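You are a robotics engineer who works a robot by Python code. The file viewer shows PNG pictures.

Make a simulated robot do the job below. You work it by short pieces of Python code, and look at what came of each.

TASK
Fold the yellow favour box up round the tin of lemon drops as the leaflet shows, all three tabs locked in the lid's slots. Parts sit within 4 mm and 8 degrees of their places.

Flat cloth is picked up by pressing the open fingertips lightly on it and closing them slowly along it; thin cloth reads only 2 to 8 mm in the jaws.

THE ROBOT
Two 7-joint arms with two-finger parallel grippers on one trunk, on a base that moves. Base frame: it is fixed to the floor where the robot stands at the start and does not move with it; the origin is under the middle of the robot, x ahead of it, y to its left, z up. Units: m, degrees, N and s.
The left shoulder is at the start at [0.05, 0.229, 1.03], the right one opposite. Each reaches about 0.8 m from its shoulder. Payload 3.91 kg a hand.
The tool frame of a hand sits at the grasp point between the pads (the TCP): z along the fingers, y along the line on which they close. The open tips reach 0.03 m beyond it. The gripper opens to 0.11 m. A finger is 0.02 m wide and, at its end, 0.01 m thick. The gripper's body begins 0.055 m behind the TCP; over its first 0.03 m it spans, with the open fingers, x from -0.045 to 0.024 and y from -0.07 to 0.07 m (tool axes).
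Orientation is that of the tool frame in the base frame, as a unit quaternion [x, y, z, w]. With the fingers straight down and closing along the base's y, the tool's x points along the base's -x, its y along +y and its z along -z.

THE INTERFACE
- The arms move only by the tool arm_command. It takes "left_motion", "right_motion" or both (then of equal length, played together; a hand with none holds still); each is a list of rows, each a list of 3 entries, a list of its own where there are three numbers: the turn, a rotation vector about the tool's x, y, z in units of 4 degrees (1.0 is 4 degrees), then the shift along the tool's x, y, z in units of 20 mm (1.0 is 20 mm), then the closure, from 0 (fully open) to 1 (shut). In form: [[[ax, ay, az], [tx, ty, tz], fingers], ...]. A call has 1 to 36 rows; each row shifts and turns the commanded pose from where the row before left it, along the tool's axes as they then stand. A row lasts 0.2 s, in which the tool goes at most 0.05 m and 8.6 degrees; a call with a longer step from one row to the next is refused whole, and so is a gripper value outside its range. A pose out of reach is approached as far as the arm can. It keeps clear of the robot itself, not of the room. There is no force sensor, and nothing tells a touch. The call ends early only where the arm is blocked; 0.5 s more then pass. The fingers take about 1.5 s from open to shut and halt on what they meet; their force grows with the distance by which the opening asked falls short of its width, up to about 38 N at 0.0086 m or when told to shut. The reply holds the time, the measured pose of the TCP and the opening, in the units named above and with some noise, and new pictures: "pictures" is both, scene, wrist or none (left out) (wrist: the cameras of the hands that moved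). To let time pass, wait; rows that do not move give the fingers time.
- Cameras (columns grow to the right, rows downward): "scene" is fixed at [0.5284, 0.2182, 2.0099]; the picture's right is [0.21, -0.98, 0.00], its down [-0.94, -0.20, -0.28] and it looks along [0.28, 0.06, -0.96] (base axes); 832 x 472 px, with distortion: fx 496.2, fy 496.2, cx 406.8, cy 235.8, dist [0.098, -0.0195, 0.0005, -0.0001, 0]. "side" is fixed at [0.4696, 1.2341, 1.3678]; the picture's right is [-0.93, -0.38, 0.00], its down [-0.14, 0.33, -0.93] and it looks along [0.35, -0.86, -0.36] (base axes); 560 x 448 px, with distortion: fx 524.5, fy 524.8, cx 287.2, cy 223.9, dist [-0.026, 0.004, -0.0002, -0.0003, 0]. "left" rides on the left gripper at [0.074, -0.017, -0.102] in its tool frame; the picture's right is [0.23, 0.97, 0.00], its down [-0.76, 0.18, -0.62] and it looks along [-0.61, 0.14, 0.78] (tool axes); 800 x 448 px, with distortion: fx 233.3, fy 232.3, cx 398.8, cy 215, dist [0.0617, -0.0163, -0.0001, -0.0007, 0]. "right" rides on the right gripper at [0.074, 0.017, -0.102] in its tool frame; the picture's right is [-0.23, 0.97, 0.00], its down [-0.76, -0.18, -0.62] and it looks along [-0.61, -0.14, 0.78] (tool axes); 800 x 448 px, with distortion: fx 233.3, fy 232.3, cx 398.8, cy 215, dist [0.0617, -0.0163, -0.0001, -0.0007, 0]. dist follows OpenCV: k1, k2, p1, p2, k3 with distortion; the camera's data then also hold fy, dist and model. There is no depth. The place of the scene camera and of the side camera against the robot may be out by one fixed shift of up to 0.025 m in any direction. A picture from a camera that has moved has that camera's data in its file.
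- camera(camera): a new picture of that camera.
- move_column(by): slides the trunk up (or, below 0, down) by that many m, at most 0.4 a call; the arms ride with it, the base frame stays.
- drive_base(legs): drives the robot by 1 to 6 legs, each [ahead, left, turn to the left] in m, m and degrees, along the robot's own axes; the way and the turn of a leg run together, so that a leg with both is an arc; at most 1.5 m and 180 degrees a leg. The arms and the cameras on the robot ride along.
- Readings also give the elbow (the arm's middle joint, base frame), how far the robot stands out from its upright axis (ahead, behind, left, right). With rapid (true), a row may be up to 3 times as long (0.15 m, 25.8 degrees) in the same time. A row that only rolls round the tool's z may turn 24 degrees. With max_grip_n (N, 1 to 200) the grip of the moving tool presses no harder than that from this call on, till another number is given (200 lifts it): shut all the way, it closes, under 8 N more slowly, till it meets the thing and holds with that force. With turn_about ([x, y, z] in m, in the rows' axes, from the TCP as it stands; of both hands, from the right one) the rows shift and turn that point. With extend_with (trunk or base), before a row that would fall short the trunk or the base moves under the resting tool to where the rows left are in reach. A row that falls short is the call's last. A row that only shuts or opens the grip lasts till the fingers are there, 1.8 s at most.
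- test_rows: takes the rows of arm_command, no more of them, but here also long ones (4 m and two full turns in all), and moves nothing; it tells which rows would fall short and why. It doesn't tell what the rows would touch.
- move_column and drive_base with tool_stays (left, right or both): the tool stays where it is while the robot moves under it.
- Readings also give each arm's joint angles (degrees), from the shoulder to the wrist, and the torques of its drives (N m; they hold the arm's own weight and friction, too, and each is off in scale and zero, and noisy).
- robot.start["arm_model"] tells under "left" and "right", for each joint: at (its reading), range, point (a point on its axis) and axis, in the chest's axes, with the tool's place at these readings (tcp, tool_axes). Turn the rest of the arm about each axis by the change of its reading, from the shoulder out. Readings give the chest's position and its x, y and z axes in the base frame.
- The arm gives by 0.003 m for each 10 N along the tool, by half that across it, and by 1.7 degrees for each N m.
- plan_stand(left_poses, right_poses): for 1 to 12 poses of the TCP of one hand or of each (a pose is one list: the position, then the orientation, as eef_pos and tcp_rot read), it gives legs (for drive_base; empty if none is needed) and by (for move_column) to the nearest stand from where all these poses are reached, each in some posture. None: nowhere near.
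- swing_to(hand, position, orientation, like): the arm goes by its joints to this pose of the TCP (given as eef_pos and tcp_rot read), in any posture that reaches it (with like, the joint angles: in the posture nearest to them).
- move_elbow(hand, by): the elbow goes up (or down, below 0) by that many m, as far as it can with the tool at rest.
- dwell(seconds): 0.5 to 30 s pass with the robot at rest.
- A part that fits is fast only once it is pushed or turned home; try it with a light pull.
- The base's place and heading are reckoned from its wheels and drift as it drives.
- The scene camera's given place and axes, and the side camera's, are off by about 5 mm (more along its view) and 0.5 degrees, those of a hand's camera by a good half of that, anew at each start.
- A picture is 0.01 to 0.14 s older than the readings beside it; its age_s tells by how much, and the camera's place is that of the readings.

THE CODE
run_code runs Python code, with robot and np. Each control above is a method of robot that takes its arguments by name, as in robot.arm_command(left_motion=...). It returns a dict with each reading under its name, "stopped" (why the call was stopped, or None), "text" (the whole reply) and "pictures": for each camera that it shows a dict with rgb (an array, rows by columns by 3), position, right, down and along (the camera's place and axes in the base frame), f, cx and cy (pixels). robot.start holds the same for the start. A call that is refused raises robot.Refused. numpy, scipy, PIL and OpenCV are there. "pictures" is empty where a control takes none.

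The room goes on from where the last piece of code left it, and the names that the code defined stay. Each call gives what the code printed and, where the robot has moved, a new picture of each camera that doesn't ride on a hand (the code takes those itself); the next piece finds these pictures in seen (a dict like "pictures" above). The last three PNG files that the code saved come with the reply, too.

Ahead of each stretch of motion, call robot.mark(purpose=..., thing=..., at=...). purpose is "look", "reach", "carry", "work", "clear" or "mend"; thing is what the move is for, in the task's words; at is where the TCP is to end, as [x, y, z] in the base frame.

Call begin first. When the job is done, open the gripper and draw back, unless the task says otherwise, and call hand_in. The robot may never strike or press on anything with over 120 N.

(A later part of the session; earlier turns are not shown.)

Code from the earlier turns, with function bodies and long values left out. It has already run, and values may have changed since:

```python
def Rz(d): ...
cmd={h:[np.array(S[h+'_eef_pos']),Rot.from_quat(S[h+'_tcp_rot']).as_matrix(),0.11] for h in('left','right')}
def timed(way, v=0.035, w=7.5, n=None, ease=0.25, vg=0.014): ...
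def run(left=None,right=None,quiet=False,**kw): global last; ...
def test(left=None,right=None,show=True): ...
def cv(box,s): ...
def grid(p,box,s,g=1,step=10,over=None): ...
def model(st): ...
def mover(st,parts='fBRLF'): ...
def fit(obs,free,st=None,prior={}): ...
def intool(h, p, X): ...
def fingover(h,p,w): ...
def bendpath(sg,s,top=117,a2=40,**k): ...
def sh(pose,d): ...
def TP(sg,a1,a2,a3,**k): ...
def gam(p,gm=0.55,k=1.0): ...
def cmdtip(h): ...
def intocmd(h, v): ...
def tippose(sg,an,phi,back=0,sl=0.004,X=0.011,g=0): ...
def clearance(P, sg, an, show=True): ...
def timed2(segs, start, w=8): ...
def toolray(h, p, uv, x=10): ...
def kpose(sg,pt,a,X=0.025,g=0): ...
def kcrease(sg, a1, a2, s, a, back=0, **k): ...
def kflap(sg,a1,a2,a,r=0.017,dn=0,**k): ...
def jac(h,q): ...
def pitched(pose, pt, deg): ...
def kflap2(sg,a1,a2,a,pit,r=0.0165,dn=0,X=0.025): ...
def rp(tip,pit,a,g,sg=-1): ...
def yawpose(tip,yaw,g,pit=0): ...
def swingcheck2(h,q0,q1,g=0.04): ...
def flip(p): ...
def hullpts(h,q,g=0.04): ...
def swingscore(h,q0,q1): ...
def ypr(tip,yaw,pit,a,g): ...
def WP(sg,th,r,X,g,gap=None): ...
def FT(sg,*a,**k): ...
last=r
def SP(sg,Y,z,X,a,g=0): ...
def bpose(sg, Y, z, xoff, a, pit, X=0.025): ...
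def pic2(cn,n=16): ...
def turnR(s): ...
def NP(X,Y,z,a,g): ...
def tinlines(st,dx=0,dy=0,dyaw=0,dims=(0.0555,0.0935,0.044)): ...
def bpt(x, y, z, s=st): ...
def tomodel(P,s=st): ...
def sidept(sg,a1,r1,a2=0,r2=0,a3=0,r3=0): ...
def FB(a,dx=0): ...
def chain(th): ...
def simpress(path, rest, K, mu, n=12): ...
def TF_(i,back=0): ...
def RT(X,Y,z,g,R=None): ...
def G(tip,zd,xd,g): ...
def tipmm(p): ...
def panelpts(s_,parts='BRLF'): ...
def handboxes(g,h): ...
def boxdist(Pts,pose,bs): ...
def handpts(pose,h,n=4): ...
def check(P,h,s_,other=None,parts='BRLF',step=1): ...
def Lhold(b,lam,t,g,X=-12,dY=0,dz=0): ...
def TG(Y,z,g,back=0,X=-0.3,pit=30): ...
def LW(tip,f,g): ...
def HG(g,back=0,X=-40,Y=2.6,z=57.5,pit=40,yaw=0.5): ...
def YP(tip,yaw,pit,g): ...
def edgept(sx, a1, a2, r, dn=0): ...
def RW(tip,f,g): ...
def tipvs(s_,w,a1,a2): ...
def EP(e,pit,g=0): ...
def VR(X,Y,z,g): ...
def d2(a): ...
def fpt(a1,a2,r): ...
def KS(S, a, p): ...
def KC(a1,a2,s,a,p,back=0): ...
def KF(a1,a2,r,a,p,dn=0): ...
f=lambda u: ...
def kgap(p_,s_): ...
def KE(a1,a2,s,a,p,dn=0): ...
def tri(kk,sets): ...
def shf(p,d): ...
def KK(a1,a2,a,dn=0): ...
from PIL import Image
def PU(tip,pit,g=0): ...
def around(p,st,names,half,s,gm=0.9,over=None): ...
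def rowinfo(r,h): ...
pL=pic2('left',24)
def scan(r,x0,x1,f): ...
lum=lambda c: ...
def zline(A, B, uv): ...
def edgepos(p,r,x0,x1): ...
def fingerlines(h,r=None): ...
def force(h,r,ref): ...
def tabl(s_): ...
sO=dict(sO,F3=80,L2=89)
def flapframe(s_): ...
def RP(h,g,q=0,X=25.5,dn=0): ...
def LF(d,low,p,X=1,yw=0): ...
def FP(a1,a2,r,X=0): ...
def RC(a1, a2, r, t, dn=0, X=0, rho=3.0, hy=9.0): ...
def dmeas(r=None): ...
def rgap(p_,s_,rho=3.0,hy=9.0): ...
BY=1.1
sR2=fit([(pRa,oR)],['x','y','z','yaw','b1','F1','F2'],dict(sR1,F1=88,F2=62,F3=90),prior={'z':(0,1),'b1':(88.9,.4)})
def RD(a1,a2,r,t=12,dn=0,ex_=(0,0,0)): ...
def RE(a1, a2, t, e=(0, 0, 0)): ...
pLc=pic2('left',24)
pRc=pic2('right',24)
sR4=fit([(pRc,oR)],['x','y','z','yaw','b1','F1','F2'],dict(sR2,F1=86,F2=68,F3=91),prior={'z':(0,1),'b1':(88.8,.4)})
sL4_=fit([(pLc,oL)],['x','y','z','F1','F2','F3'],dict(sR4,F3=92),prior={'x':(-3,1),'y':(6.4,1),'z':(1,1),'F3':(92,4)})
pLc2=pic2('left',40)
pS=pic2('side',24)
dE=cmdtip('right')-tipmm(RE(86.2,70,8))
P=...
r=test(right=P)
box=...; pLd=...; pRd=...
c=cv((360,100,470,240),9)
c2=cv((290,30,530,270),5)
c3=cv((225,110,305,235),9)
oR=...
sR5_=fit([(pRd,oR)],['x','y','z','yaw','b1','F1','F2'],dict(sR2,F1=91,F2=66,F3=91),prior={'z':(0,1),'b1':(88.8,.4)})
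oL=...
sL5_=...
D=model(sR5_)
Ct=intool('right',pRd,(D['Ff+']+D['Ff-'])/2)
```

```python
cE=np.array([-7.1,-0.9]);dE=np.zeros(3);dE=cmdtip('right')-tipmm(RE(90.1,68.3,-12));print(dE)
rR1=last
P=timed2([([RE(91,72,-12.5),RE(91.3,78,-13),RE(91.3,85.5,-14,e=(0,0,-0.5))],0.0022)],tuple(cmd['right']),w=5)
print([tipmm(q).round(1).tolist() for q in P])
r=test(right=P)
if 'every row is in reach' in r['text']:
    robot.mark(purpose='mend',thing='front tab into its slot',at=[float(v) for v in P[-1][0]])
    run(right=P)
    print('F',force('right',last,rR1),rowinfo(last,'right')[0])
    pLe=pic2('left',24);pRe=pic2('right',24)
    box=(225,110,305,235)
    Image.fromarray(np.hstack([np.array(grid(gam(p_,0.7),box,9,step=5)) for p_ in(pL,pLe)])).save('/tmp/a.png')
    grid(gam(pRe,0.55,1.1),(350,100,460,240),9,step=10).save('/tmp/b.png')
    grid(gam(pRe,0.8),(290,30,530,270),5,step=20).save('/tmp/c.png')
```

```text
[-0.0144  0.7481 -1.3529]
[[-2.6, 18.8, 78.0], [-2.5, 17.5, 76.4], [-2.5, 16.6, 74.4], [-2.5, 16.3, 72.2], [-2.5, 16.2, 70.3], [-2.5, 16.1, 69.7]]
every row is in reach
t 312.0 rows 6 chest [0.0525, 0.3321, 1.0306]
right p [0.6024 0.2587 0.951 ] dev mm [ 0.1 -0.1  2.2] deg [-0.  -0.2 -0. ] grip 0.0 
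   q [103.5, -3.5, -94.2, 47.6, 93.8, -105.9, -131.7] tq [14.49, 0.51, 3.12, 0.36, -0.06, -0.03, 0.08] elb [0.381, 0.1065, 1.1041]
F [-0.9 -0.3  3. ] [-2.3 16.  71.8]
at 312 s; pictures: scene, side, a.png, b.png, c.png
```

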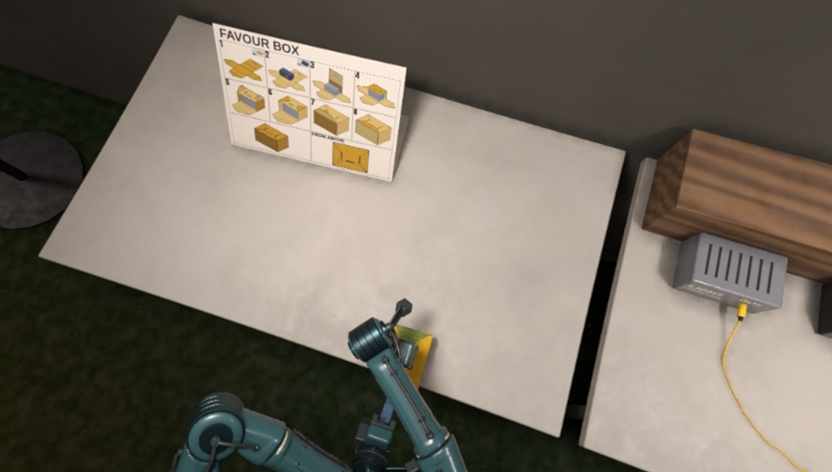

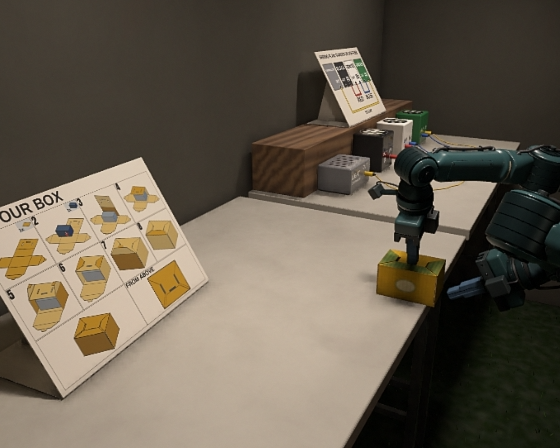

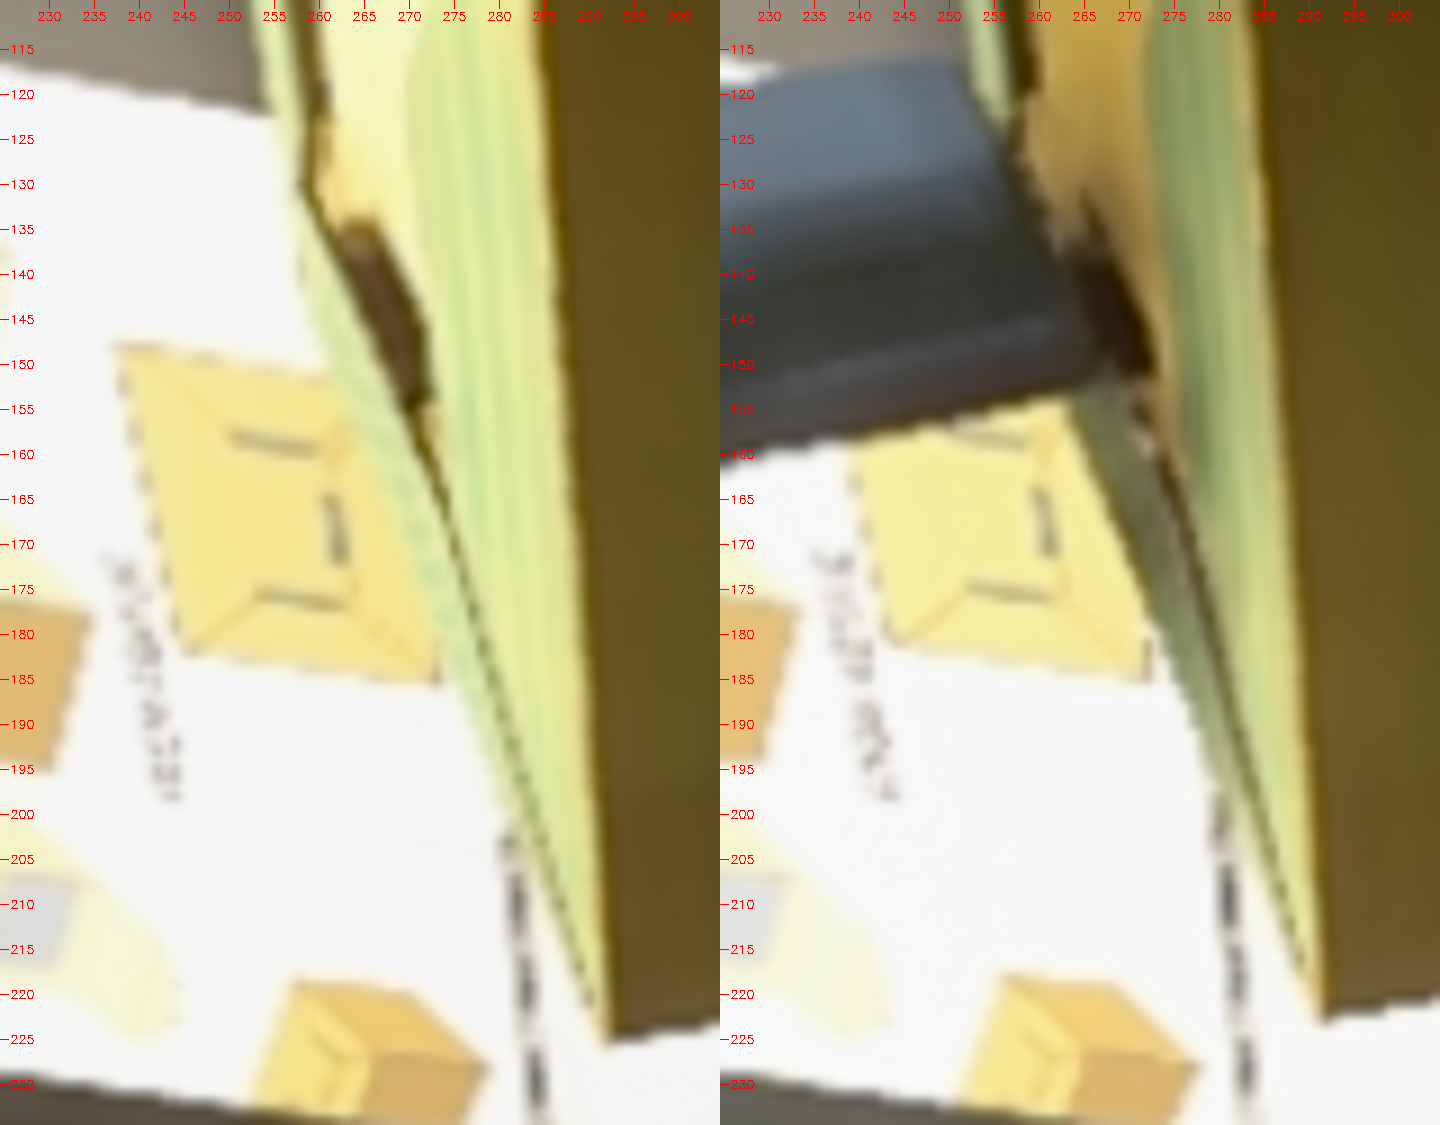

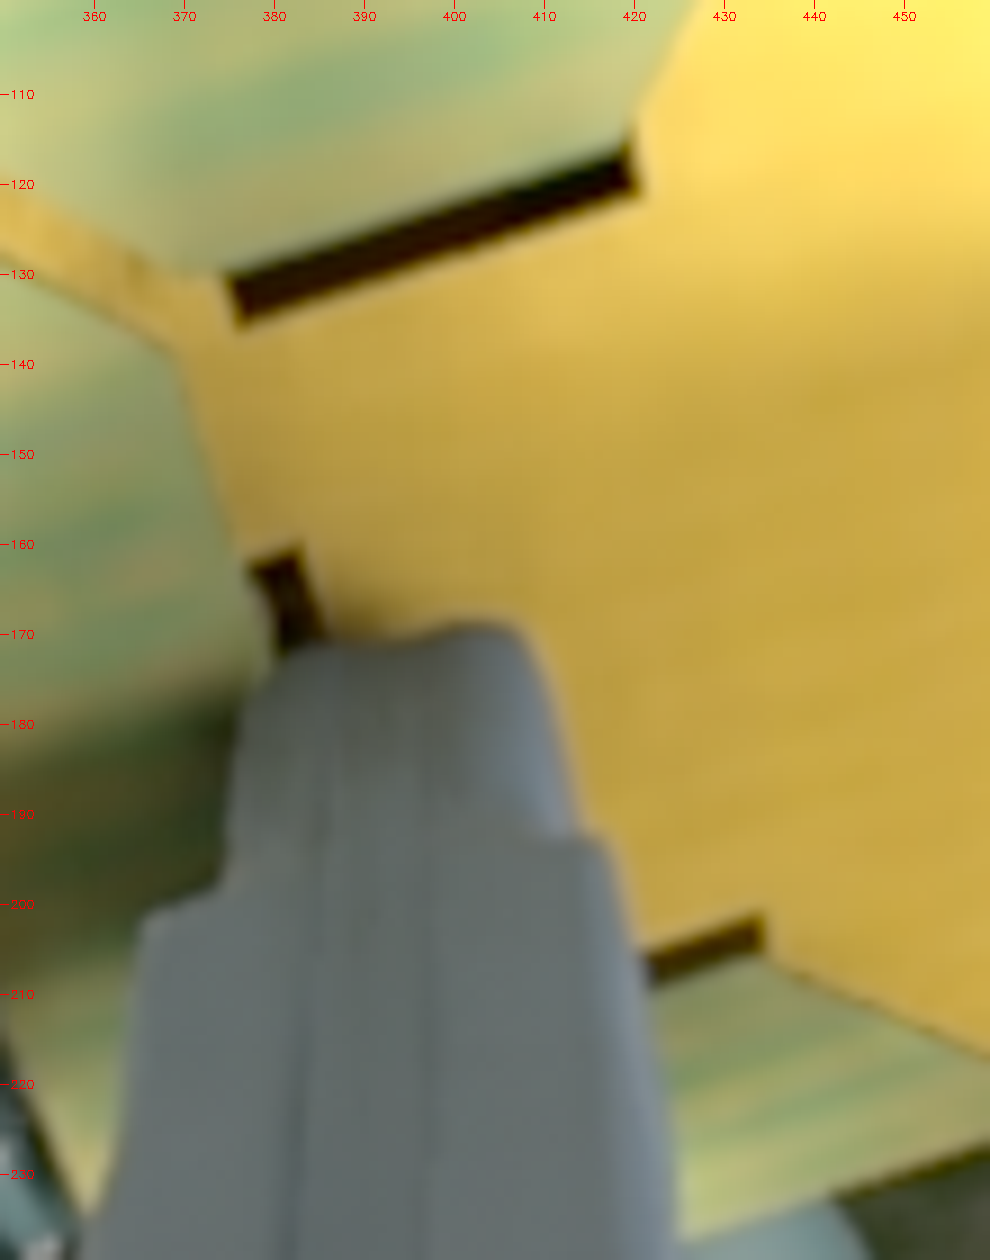

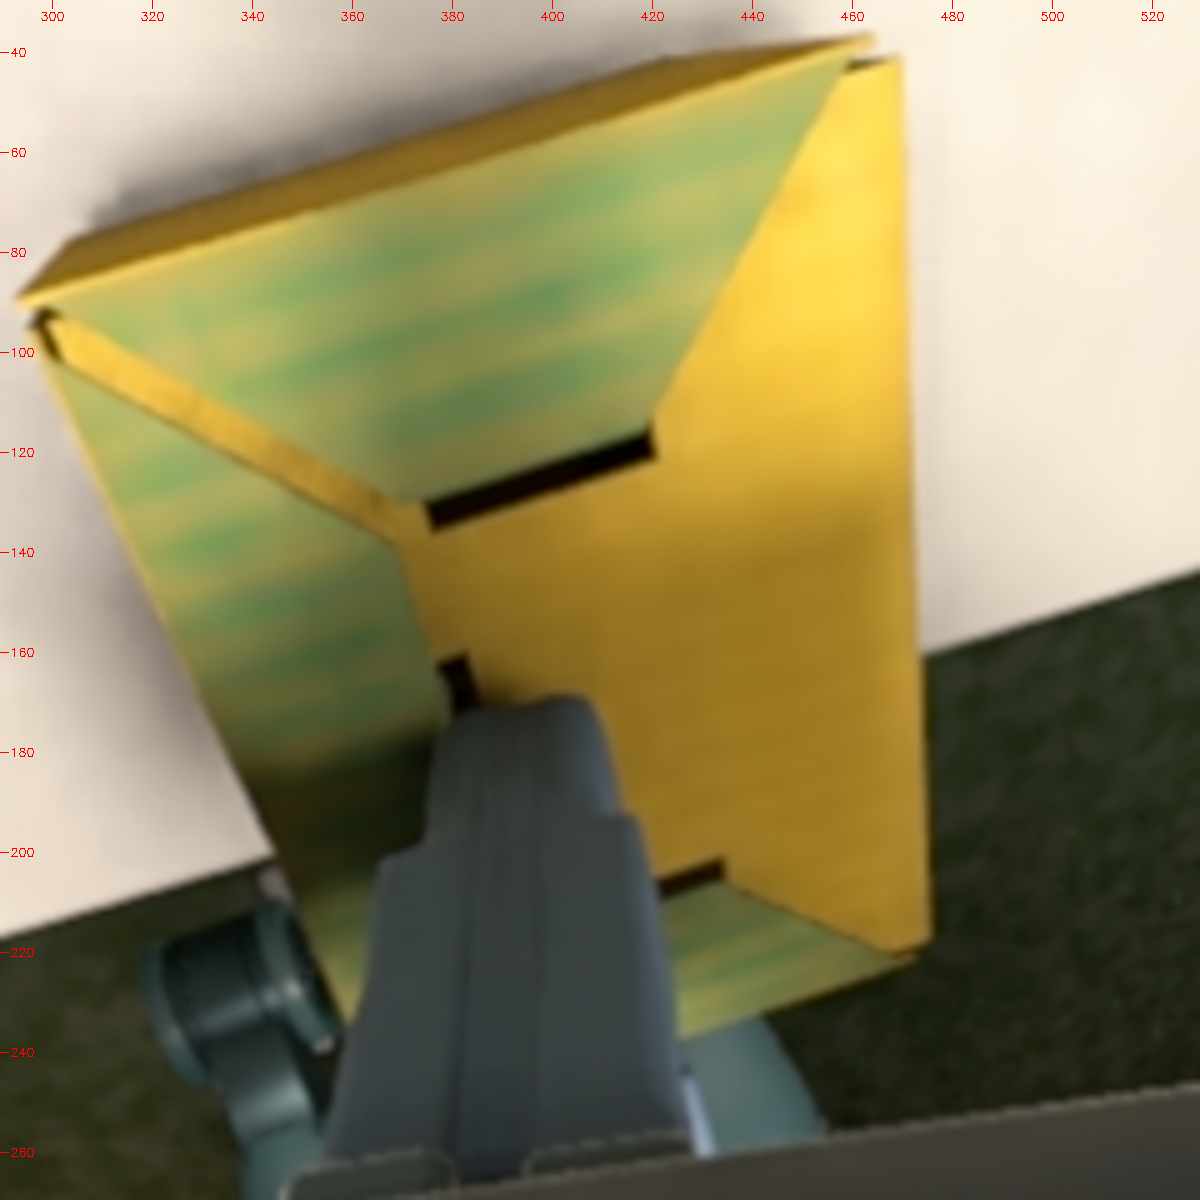

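```python
Pc=tuple(cmd['right'])
P=timed([Pc,shf(Pc,[0,0.4,-2.6])],v=0.0011)
robot.mark(purpose='work',thing='front tab of the favour box, pressed home',at=[float(v) for v in P[-1][0]])
run(right=P)
print('F',force('right',last,rR1),rowinfo(last,'right')[0])
pLf=pic2('left',24);pRf=pic2('right',24)
box=(240,105,300,230)
Image.fromarray(np.hstack([np.array(grid(gam(p_,0.6),box,10,step=5)) for p_ in(pLe,pLf)])).save('/tmp/a.png')
Image.fromarray(np.hstack([np.array(grid(gam(p_,0.55,1.1),(350,100,440,220),8,step=10)) for p_ in(pRe,pRf)])).save('/tmp/b.png')
for r_ in(108,155,160,166):
    x0=248 if r_<130 else 260
    for p_ in(pLe,pLf): print(r_,x0,edgepos(p_,r_,x0,x0+36))
```

```text
t 313.1 rows 5 chest [0.0523, 0.3321, 1.0306]
right p [0.6024 0.2583 0.9486] dev mm [ 0.1 -0.9  2.4] deg [-0.1 -0.3 -0.1] grip 0.0 
   q [103.3, -3.6, -94.3, 47.4, 93.6, -105.8, -131.7] tq [13.66, 0.36, 3.29, -0.1, -0.03, 0.32, 0.02] elb [0.3822, 0.1063, 1.1004]
F [-1.9 -1.3  4.3] [-2.2 15.6 69.4]
108 248 [87, 84, 80, 89, 142, 153, 123, 64, 31, 28, 38, 90, 133, 135, 135, 135, 137, 137, 137, 138, 138, 140, 137, 141, 141, 112, 109, 112, 106, 113, 123, 123, 122, 126, 113, 69, 38]
108 248 [86, 84, 79, 89, 144, 155, 129, 69, 32, 26, 37, 91, 134, 137, 137, 136, 136, 135, 136, 137, 137, 139, 136, 140, 143, 120, 112, 112, 106, 113, 122, 122, 122, 130, 111, 65, 36]
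155 260 [196, 204, 190, 136, 85, 74, 72, 68, 66, 68, 58, 37, 51, 77, 95, 96, 81, 85, 89, 113, 130, 143, 157, 157, 157, 160, 132, 76, 49, 49, 51, 51, 52, 52, 52, 52, 51]
155 260 [161, 190, 187, 142, 93, 77, 74, 70, 62, 55, 50, 48, 49, 41, 54, 103, 96, 100, 101, 119, 129, 140, 152, 152, 153, 154, 119, 68, 46, 48, 50, 50, 50, 50, 51, 51, 51]
160 260 [205, 207, 222, 225, 204, 143, 85, 78, 79, 77, 77, 85, 102, 71, 59, 91, 93, 87, 90, 106, 130, 140, 160, 167, 163, 164, 150, 100, 59, 50, 52, 53, 53, 53, 53, 53, 53]
160 260 [204, 206, 220, 225, 205, 149, 89, 74, 74, 70, 62, 59, 59, 62, 78, 78, 80, 99, 106, 118, 132, 138, 156, 162, 160, 161, 143, 94, 56, 48, 49, 51, 51, 51, 51, 52, 52]
166 260 [167, 165, 207, 223, 224, 225, 218, 171, 86, 63, 66, 68, 65, 70, 75, 48, 52, 104, 122, 124, 138, 145, 156, 174, 175, 171, 169, 137, 84, 53, 52, 54, 55, 54, 54, 55, 54]
166 260 [175, 165, 202, 222, 224, 225, 216, 168, 79, 53, 58, 60, 60, 66, 71, 81, 94, 101, 110, 112, 129, 140, 155, 172, 171, 168, 167, 131, 77, 49, 51, 52, 53, 53, 53, 53, 53]
at 313 s; pictures: scene, side, a.png, b.png
```

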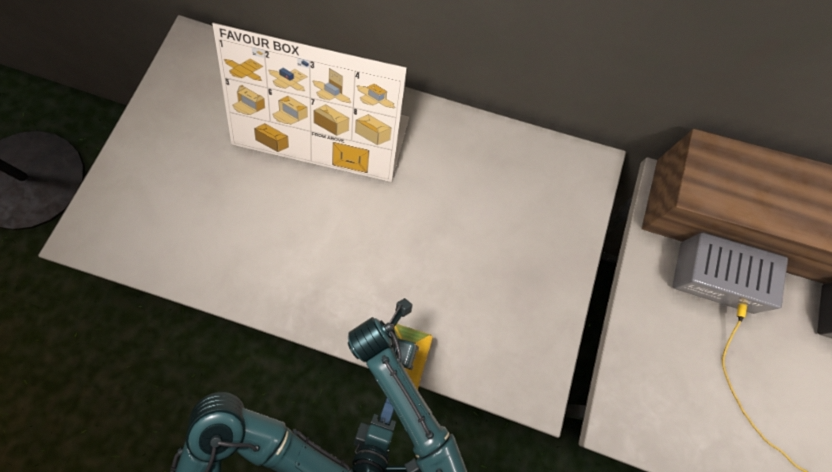

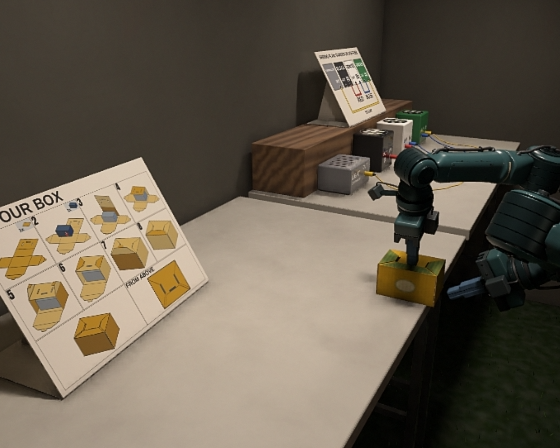

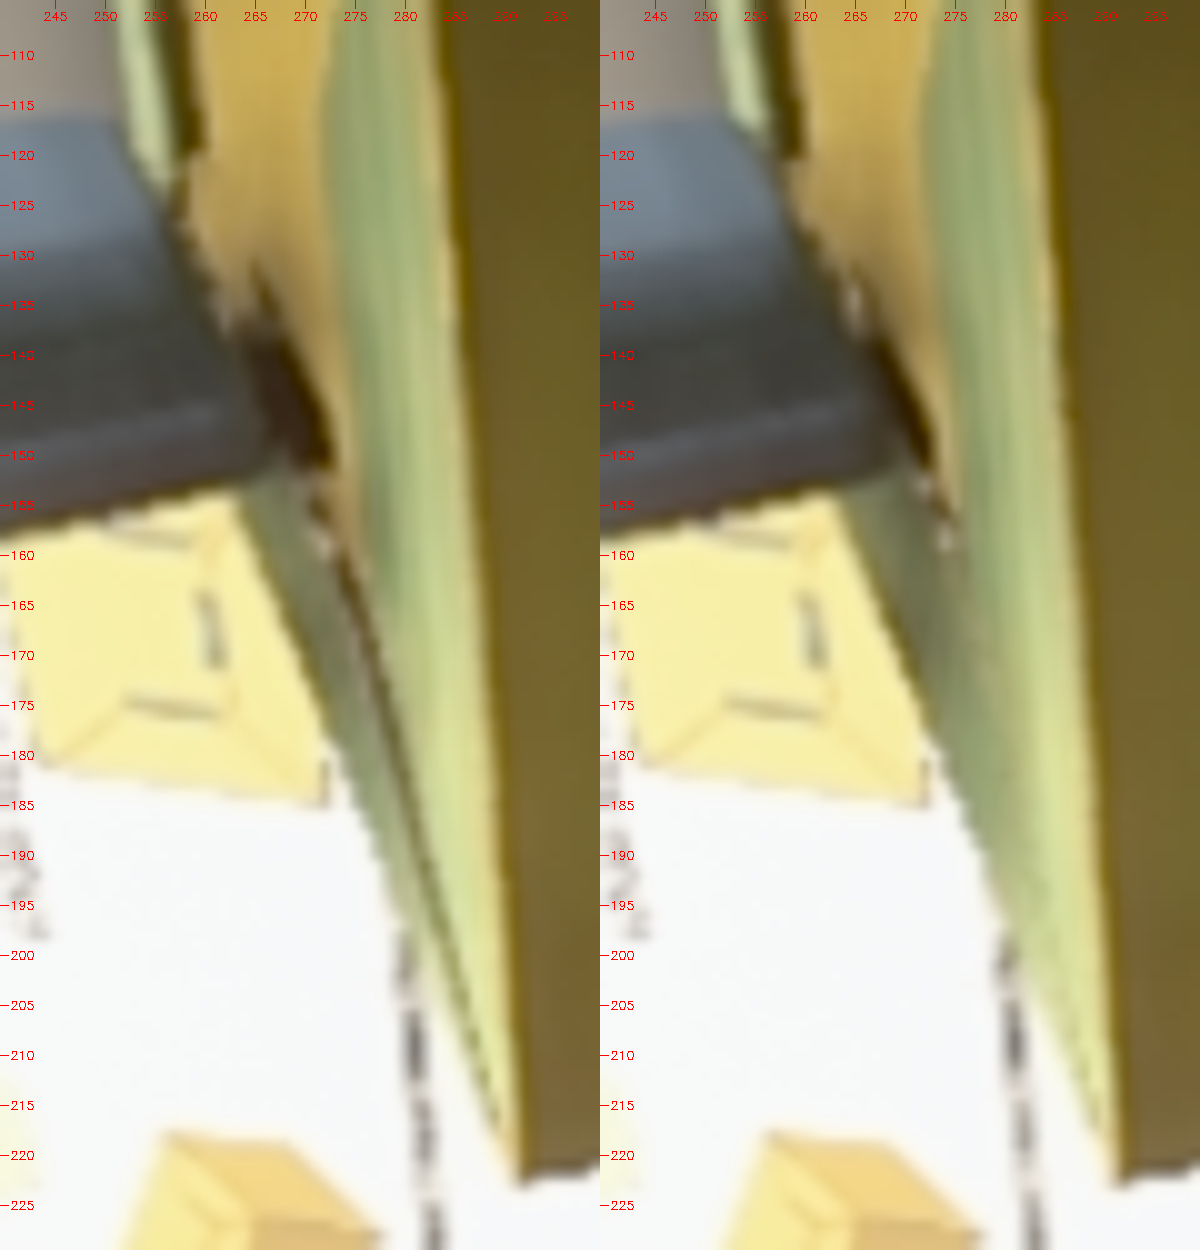

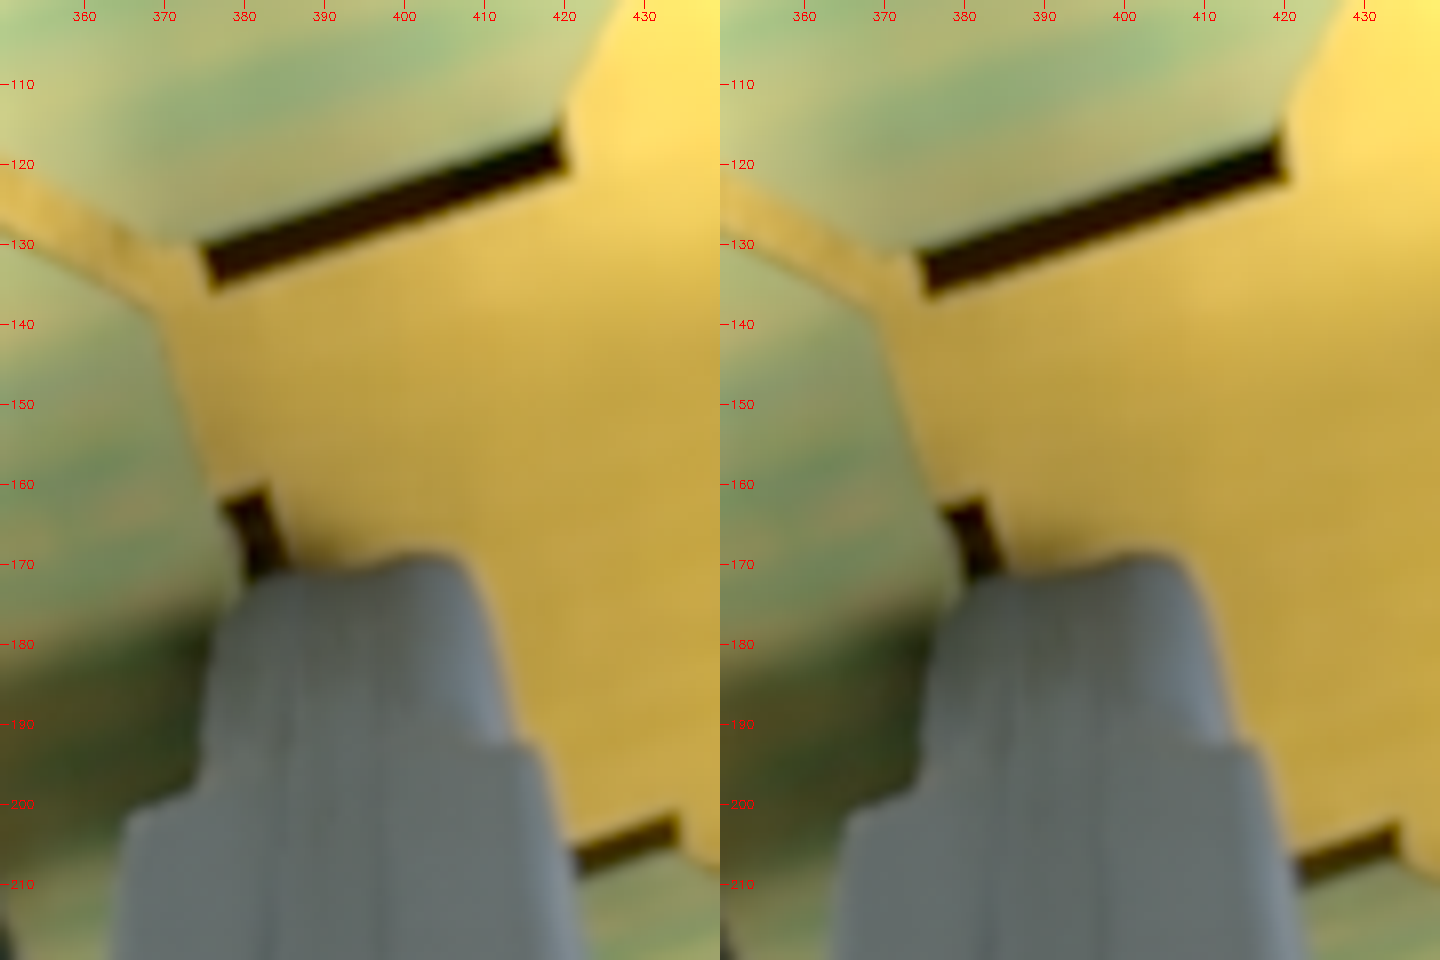

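```python
P=timed([tuple(cmd['right']),shf(Pc,[0,0.9,-3.8])],v=0.001,n=2)
robot.mark(purpose='work',thing='front tab of the favour box, pressed home',at=[float(v) for v in P[-1][0]])
run(right=P)
print('F',force('right',last,rR1),rowinfo(last,'right')[0])
pLg=pic2('left',30);pRg=pic2('right',24)
box=(252,125,290,180)
Image.fromarray(np.hstack([np.array(grid(gam(p_,0.55),box,13,step=5)) for p_ in(pLe,pLf,pLg)])).save('/tmp/a.png')
Image.fromarray(np.hstack([np.array(grid(gam(p_,0.55,1.1),(350,100,440,220),8,step=10)) for p_ in(pRf,pRg)])).save('/tmp/b.png')
for r_ in(108,135,152,155,159):
    x0=248 if r_<130 else 256
    for p_ in(pLe,pLf,pLg): print(r_,x0,edgepos(p_,r_,x0,x0+30))
```

```text
t 313.6 rows 2 chest [0.0525, 0.332, 1.0306]
right p [0.6024 0.2585 0.9485] dev mm [ 0.  -1.2  3.5] deg [-0.1 -0.3 -0.1] grip 0.0 
   q [103.3, -3.6, -94.3, 47.5, 93.6, -105.9, -131.5] tq [14.03, -0.26, 3.56, 0.99, 0.31, 0.27, 0.06] elb [0.3822, 0.1063, 1.1004]
F [-0.4 -2.4  3.7] [-2.3 15.8 69.3]
108 248 [87, 84, 80, 89, 142, 153, 123, 64, 31, 28, 38, 90, 133, 135, 135, 135, 137, 137, 137, 138, 138, 140, 137, 141, 141, 112, 109, 112, 106, 113, 123]
108 248 [86, 84, 79, 89, 144, 155, 129, 69, 32, 26, 37, 91, 134, 137, 137, 136, 136, 135, 136, 137, 137, 139, 136, 140, 143, 120, 112, 112, 106, 113, 122]
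108 248 [86, 83, 78, 91, 149, 159, 127, 64, 29, 25, 38, 90, 131, 134, 134, 134, 134, 134, 134, 136, 137, 140, 136, 141, 142, 119, 111, 110, 103, 110, 117]
135 256 [29, 27, 25, 26, 33, 53, 68, 65, 64, 52, 30, 35, 59, 75, 84, 91, 99, 98, 94, 99, 105, 118, 126, 124, 137, 145, 139, 144, 155, 102, 47]
135 256 [30, 28, 26, 25, 25, 25, 25, 27, 52, 81, 49, 41, 59, 70, 78, 86, 95, 94, 91, 98, 105, 118, 124, 121, 133, 140, 134, 137, 142, 93, 44]
135 256 [33, 30, 27, 26, 27, 26, 27, 33, 43, 41, 30, 44, 59, 66, 72, 80, 88, 87, 87, 96, 105, 117, 121, 120, 132, 136, 131, 137, 145, 89, 42]
152 256 [31, 31, 30, 28, 27, 26, 27, 28, 29, 34, 42, 47, 48, 45, 42, 52, 61, 76, 104, 105, 91, 91, 96, 118, 127, 142, 155, 154, 154, 155, 118]
152 256 [31, 30, 29, 29, 28, 27, 27, 27, 27, 27, 29, 34, 40, 45, 49, 56, 60, 68, 108, 113, 98, 97, 100, 119, 124, 139, 152, 150, 150, 148, 110]
152 256 [29, 28, 28, 28, 28, 28, 28, 27, 27, 26, 25, 26, 28, 33, 38, 41, 39, 56, 112, 114, 100, 98, 102, 121, 125, 141, 152, 149, 148, 147, 108]
155 256 [111, 119, 128, 167, 196, 204, 190, 136, 85, 74, 72, 68, 66, 68, 58, 37, 51, 77, 95, 96, 81, 85, 89, 113, 130, 143, 157, 157, 157, 160, 132]
155 256 [89, 108, 115, 124, 161, 190, 187, 142, 93, 77, 74, 70, 62, 55, 50, 48, 49, 41, 54, 103, 96, 100, 101, 119, 129, 140, 152, 152, 153, 154, 119]
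155 256 [39, 43, 68, 95, 108, 111, 112, 97, 82, 81, 74, 63, 56, 49, 46, 46, 50, 43, 55, 105, 100, 102, 102, 122, 130, 141, 151, 150, 150, 152, 121]
159 256 [179, 175, 175, 197, 205, 204, 214, 218, 175, 105, 74, 75, 74, 74, 79, 95, 120, 89, 78, 95, 87, 85, 88, 107, 131, 142, 160, 165, 162, 164, 147]
159 256 [177, 171, 172, 194, 203, 199, 208, 215, 176, 112, 81, 76, 72, 68, 61, 56, 57, 72, 109, 91, 89, 101, 106, 118, 132, 139, 156, 160, 158, 160, 139]
159 256 [174, 169, 169, 191, 202, 200, 209, 211, 167, 104, 79, 73, 68, 64, 57, 53, 55, 69, 101, 94, 90, 102, 105, 119, 132, 140, 155, 158, 155, 157, 134]
at 314 s; pictures: scene, side, a.png, b.png
```

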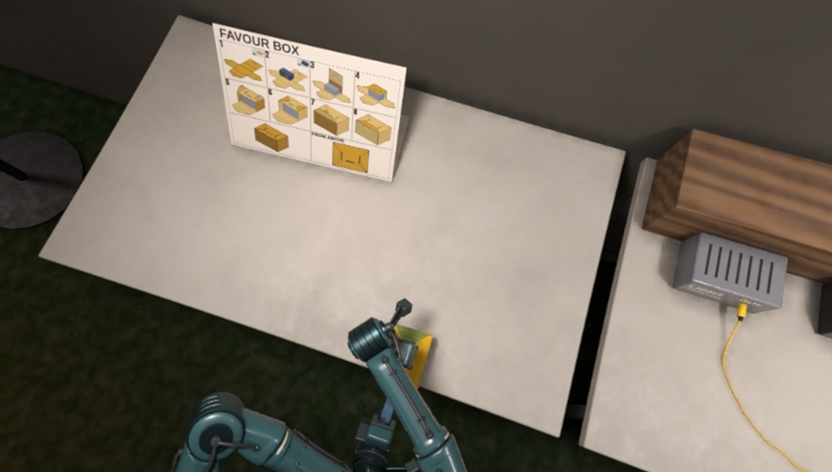

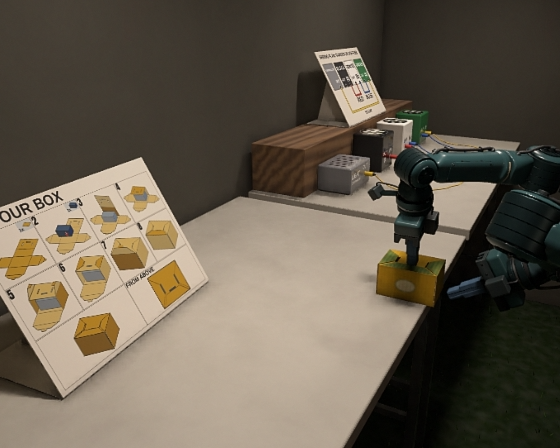

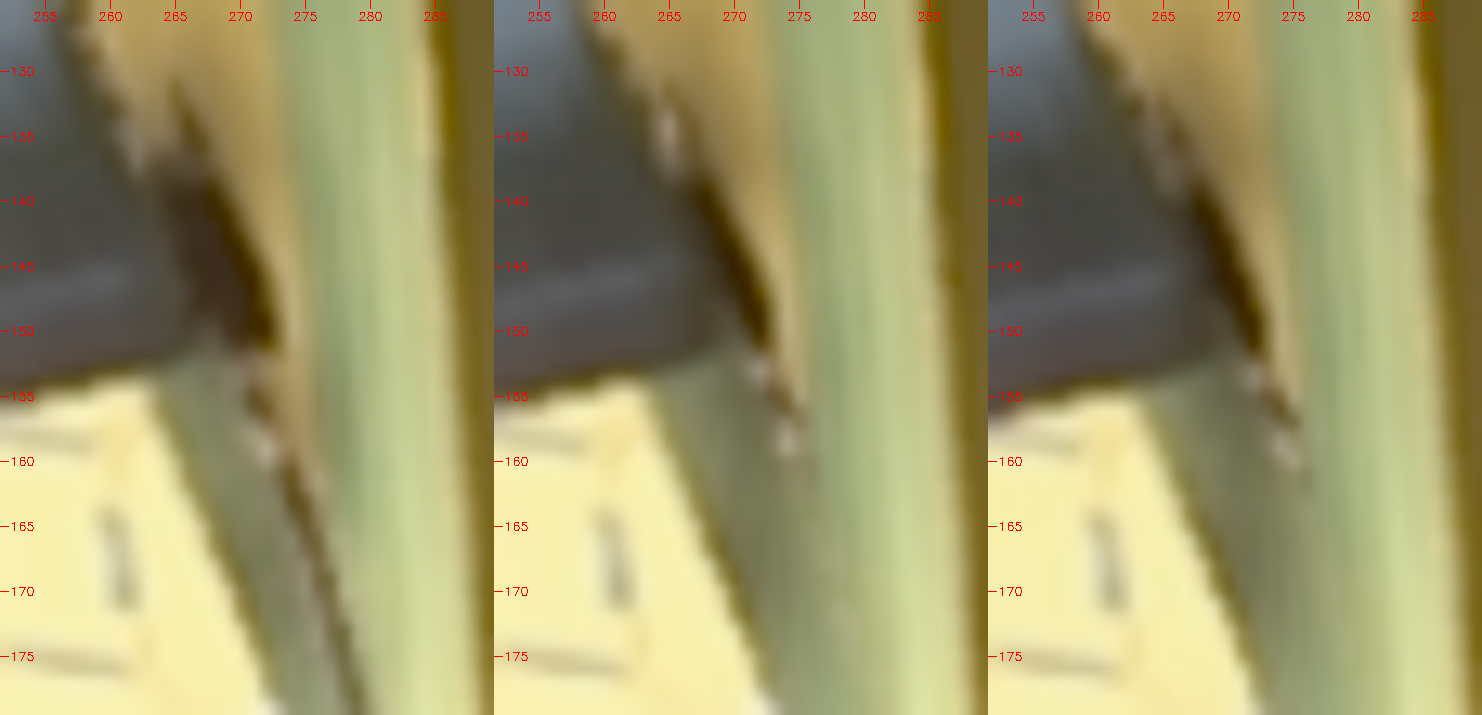

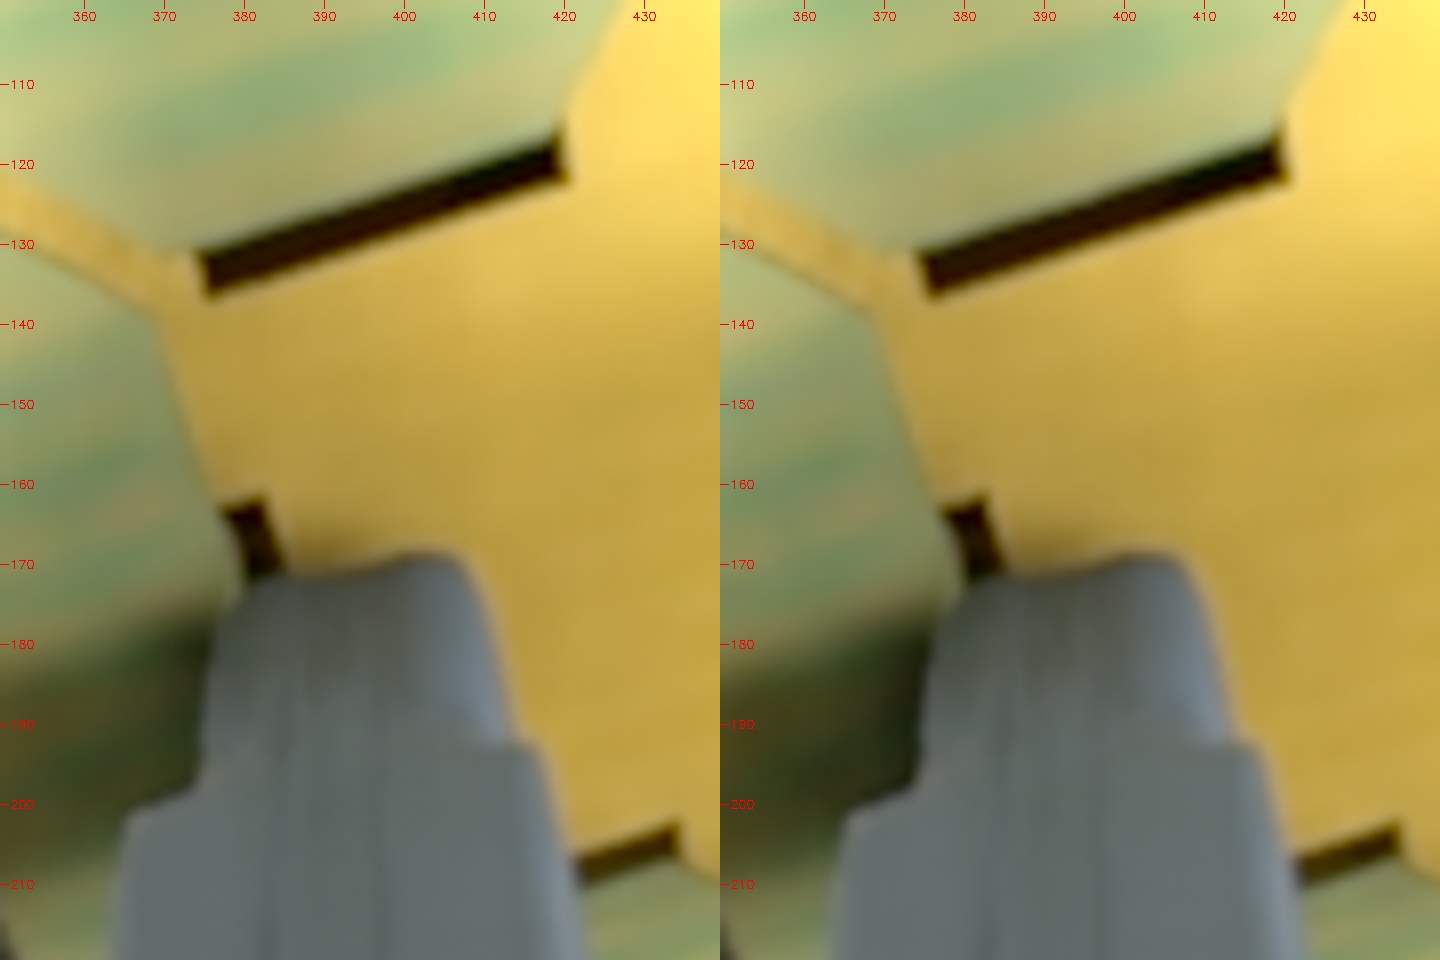

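```python
P=timed2([([shf(Pc,[0,0.3,2.5])],0.004),([G(cmdtip('right')+[3,-2,20],Rz(BY)@d2(270-8),Rz(BY)@[1,0,0],0)],0.009)],tuple(cmd['right']))
print([tipmm(q).round(1).tolist() for q in P])
robot.mark(purpose='clear',thing='front flap of the favour box',at=[float(v) for v in P[-1][0]])
run(right=P)
rR2=last
pLh2=pic2('left',30);pRh2=pic2('right',24)
box=(245,100,295,200)
Image.fromarray(np.hstack([np.array(grid(gam(p_,0.7),box,9,step=5)) for p_ in(pL,pLg,pLh2)])).save('/tmp/a.png')
grid(gam(pRh2,0.8),(290,30,530,270),5,step=20).save('/tmp/c.png')
for r_ in(95,105,115,120,128,138,142,150,160,175):
    x0=246 if r_<118 else 256 if r_<170 else 266
    print(r_,x0,edgepos(pLh2,r_,x0,x0+33))
```

```text
[[-2.5, 16.9, 67.0], [-2.5, 16.6, 70.5], [-2.2, 16.3, 77.1], [-0.8, 15.6, 84.1], [0.5, 15.0, 85.9]]
t 315.1 rows 5 chest [0.0528, 0.3322, 1.0306]
right p [0.6035 0.2548 0.9677] dev mm [-1.4  0.3  2.1] deg [-0.1  0.  -0.1] grip 0.0 
   q [104.0, -0.4, -90.5, 48.9, 95.6, -104.8, -132.1] tq [16.36, 1.43, 4.39, 0.04, -0.03, -0.07, -0.01] elb [0.3806, 0.0903, 1.104]
95 246 [87, 85, 84, 110, 156, 162, 138, 60, 30, 31, 43, 98, 135, 140, 138, 138, 138, 140, 141, 142, 142, 142, 144, 146, 151, 154, 161, 170, 173, 168, 166, 170, 164, 164]
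105 246 [92, 89, 88, 83, 92, 149, 194, 193, 99, 37, 30, 35, 74, 117, 135, 135, 136, 136, 137, 139, 139, 139, 140, 142, 144, 153, 160, 162, 155, 161, 164, 175, 180, 177]
115 246 [101, 99, 96, 94, 91, 88, 111, 165, 188, 145, 78, 39, 37, 63, 111, 142, 140, 139, 139, 138, 140, 139, 141, 146, 150, 146, 128, 131, 146, 164, 166, 169, 180, 182]
120 256 [129, 62, 48, 61, 85, 128, 136, 137, 135, 136, 135, 134, 137, 140, 146, 139, 123, 125, 133, 152, 164, 163, 169, 178, 177, 177, 185, 166, 101, 51, 46, 48, 48, 48]
128 256 [187, 99, 94, 136, 132, 132, 134, 136, 137, 138, 134, 134, 133, 136, 140, 143, 134, 124, 124, 132, 148, 159, 163, 174, 181, 175, 177, 173, 128, 60, 44, 48, 48, 48]
138 256 [221, 129, 105, 171, 174, 165, 158, 129, 91, 65, 54, 53, 75, 113, 138, 145, 148, 141, 125, 123, 128, 149, 167, 167, 183, 192, 185, 186, 188, 132, 63, 47, 50, 51]
142 256 [243, 227, 185, 188, 187, 170, 143, 124, 110, 93, 75, 60, 51, 51, 75, 118, 148, 151, 135, 120, 123, 134, 158, 164, 181, 196, 191, 192, 197, 134, 65, 47, 50, 51]
150 256 [230, 227, 218, 217, 213, 203, 175, 125, 86, 75, 71, 69, 73, 83, 81, 65, 59, 94, 152, 138, 130, 126, 136, 154, 163, 186, 199, 197, 197, 182, 118, 64, 49, 51]
160 256 [217, 210, 204, 212, 208, 211, 223, 219, 176, 114, 87, 86, 81, 80, 81, 79, 86, 106, 124, 97, 124, 143, 142, 153, 165, 171, 195, 203, 200, 201, 165, 100, 58, 51]
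175 266 [223, 223, 224, 222, 190, 103, 88, 103, 123, 161, 172, 178, 154, 176, 195, 204, 201, 204, 207, 205, 204, 178, 112, 57, 52, 54, 55, 55, 55, 55, 55, 54, 54, 54]
at 315 s; pictures: scene, side, a.png, c.png
```

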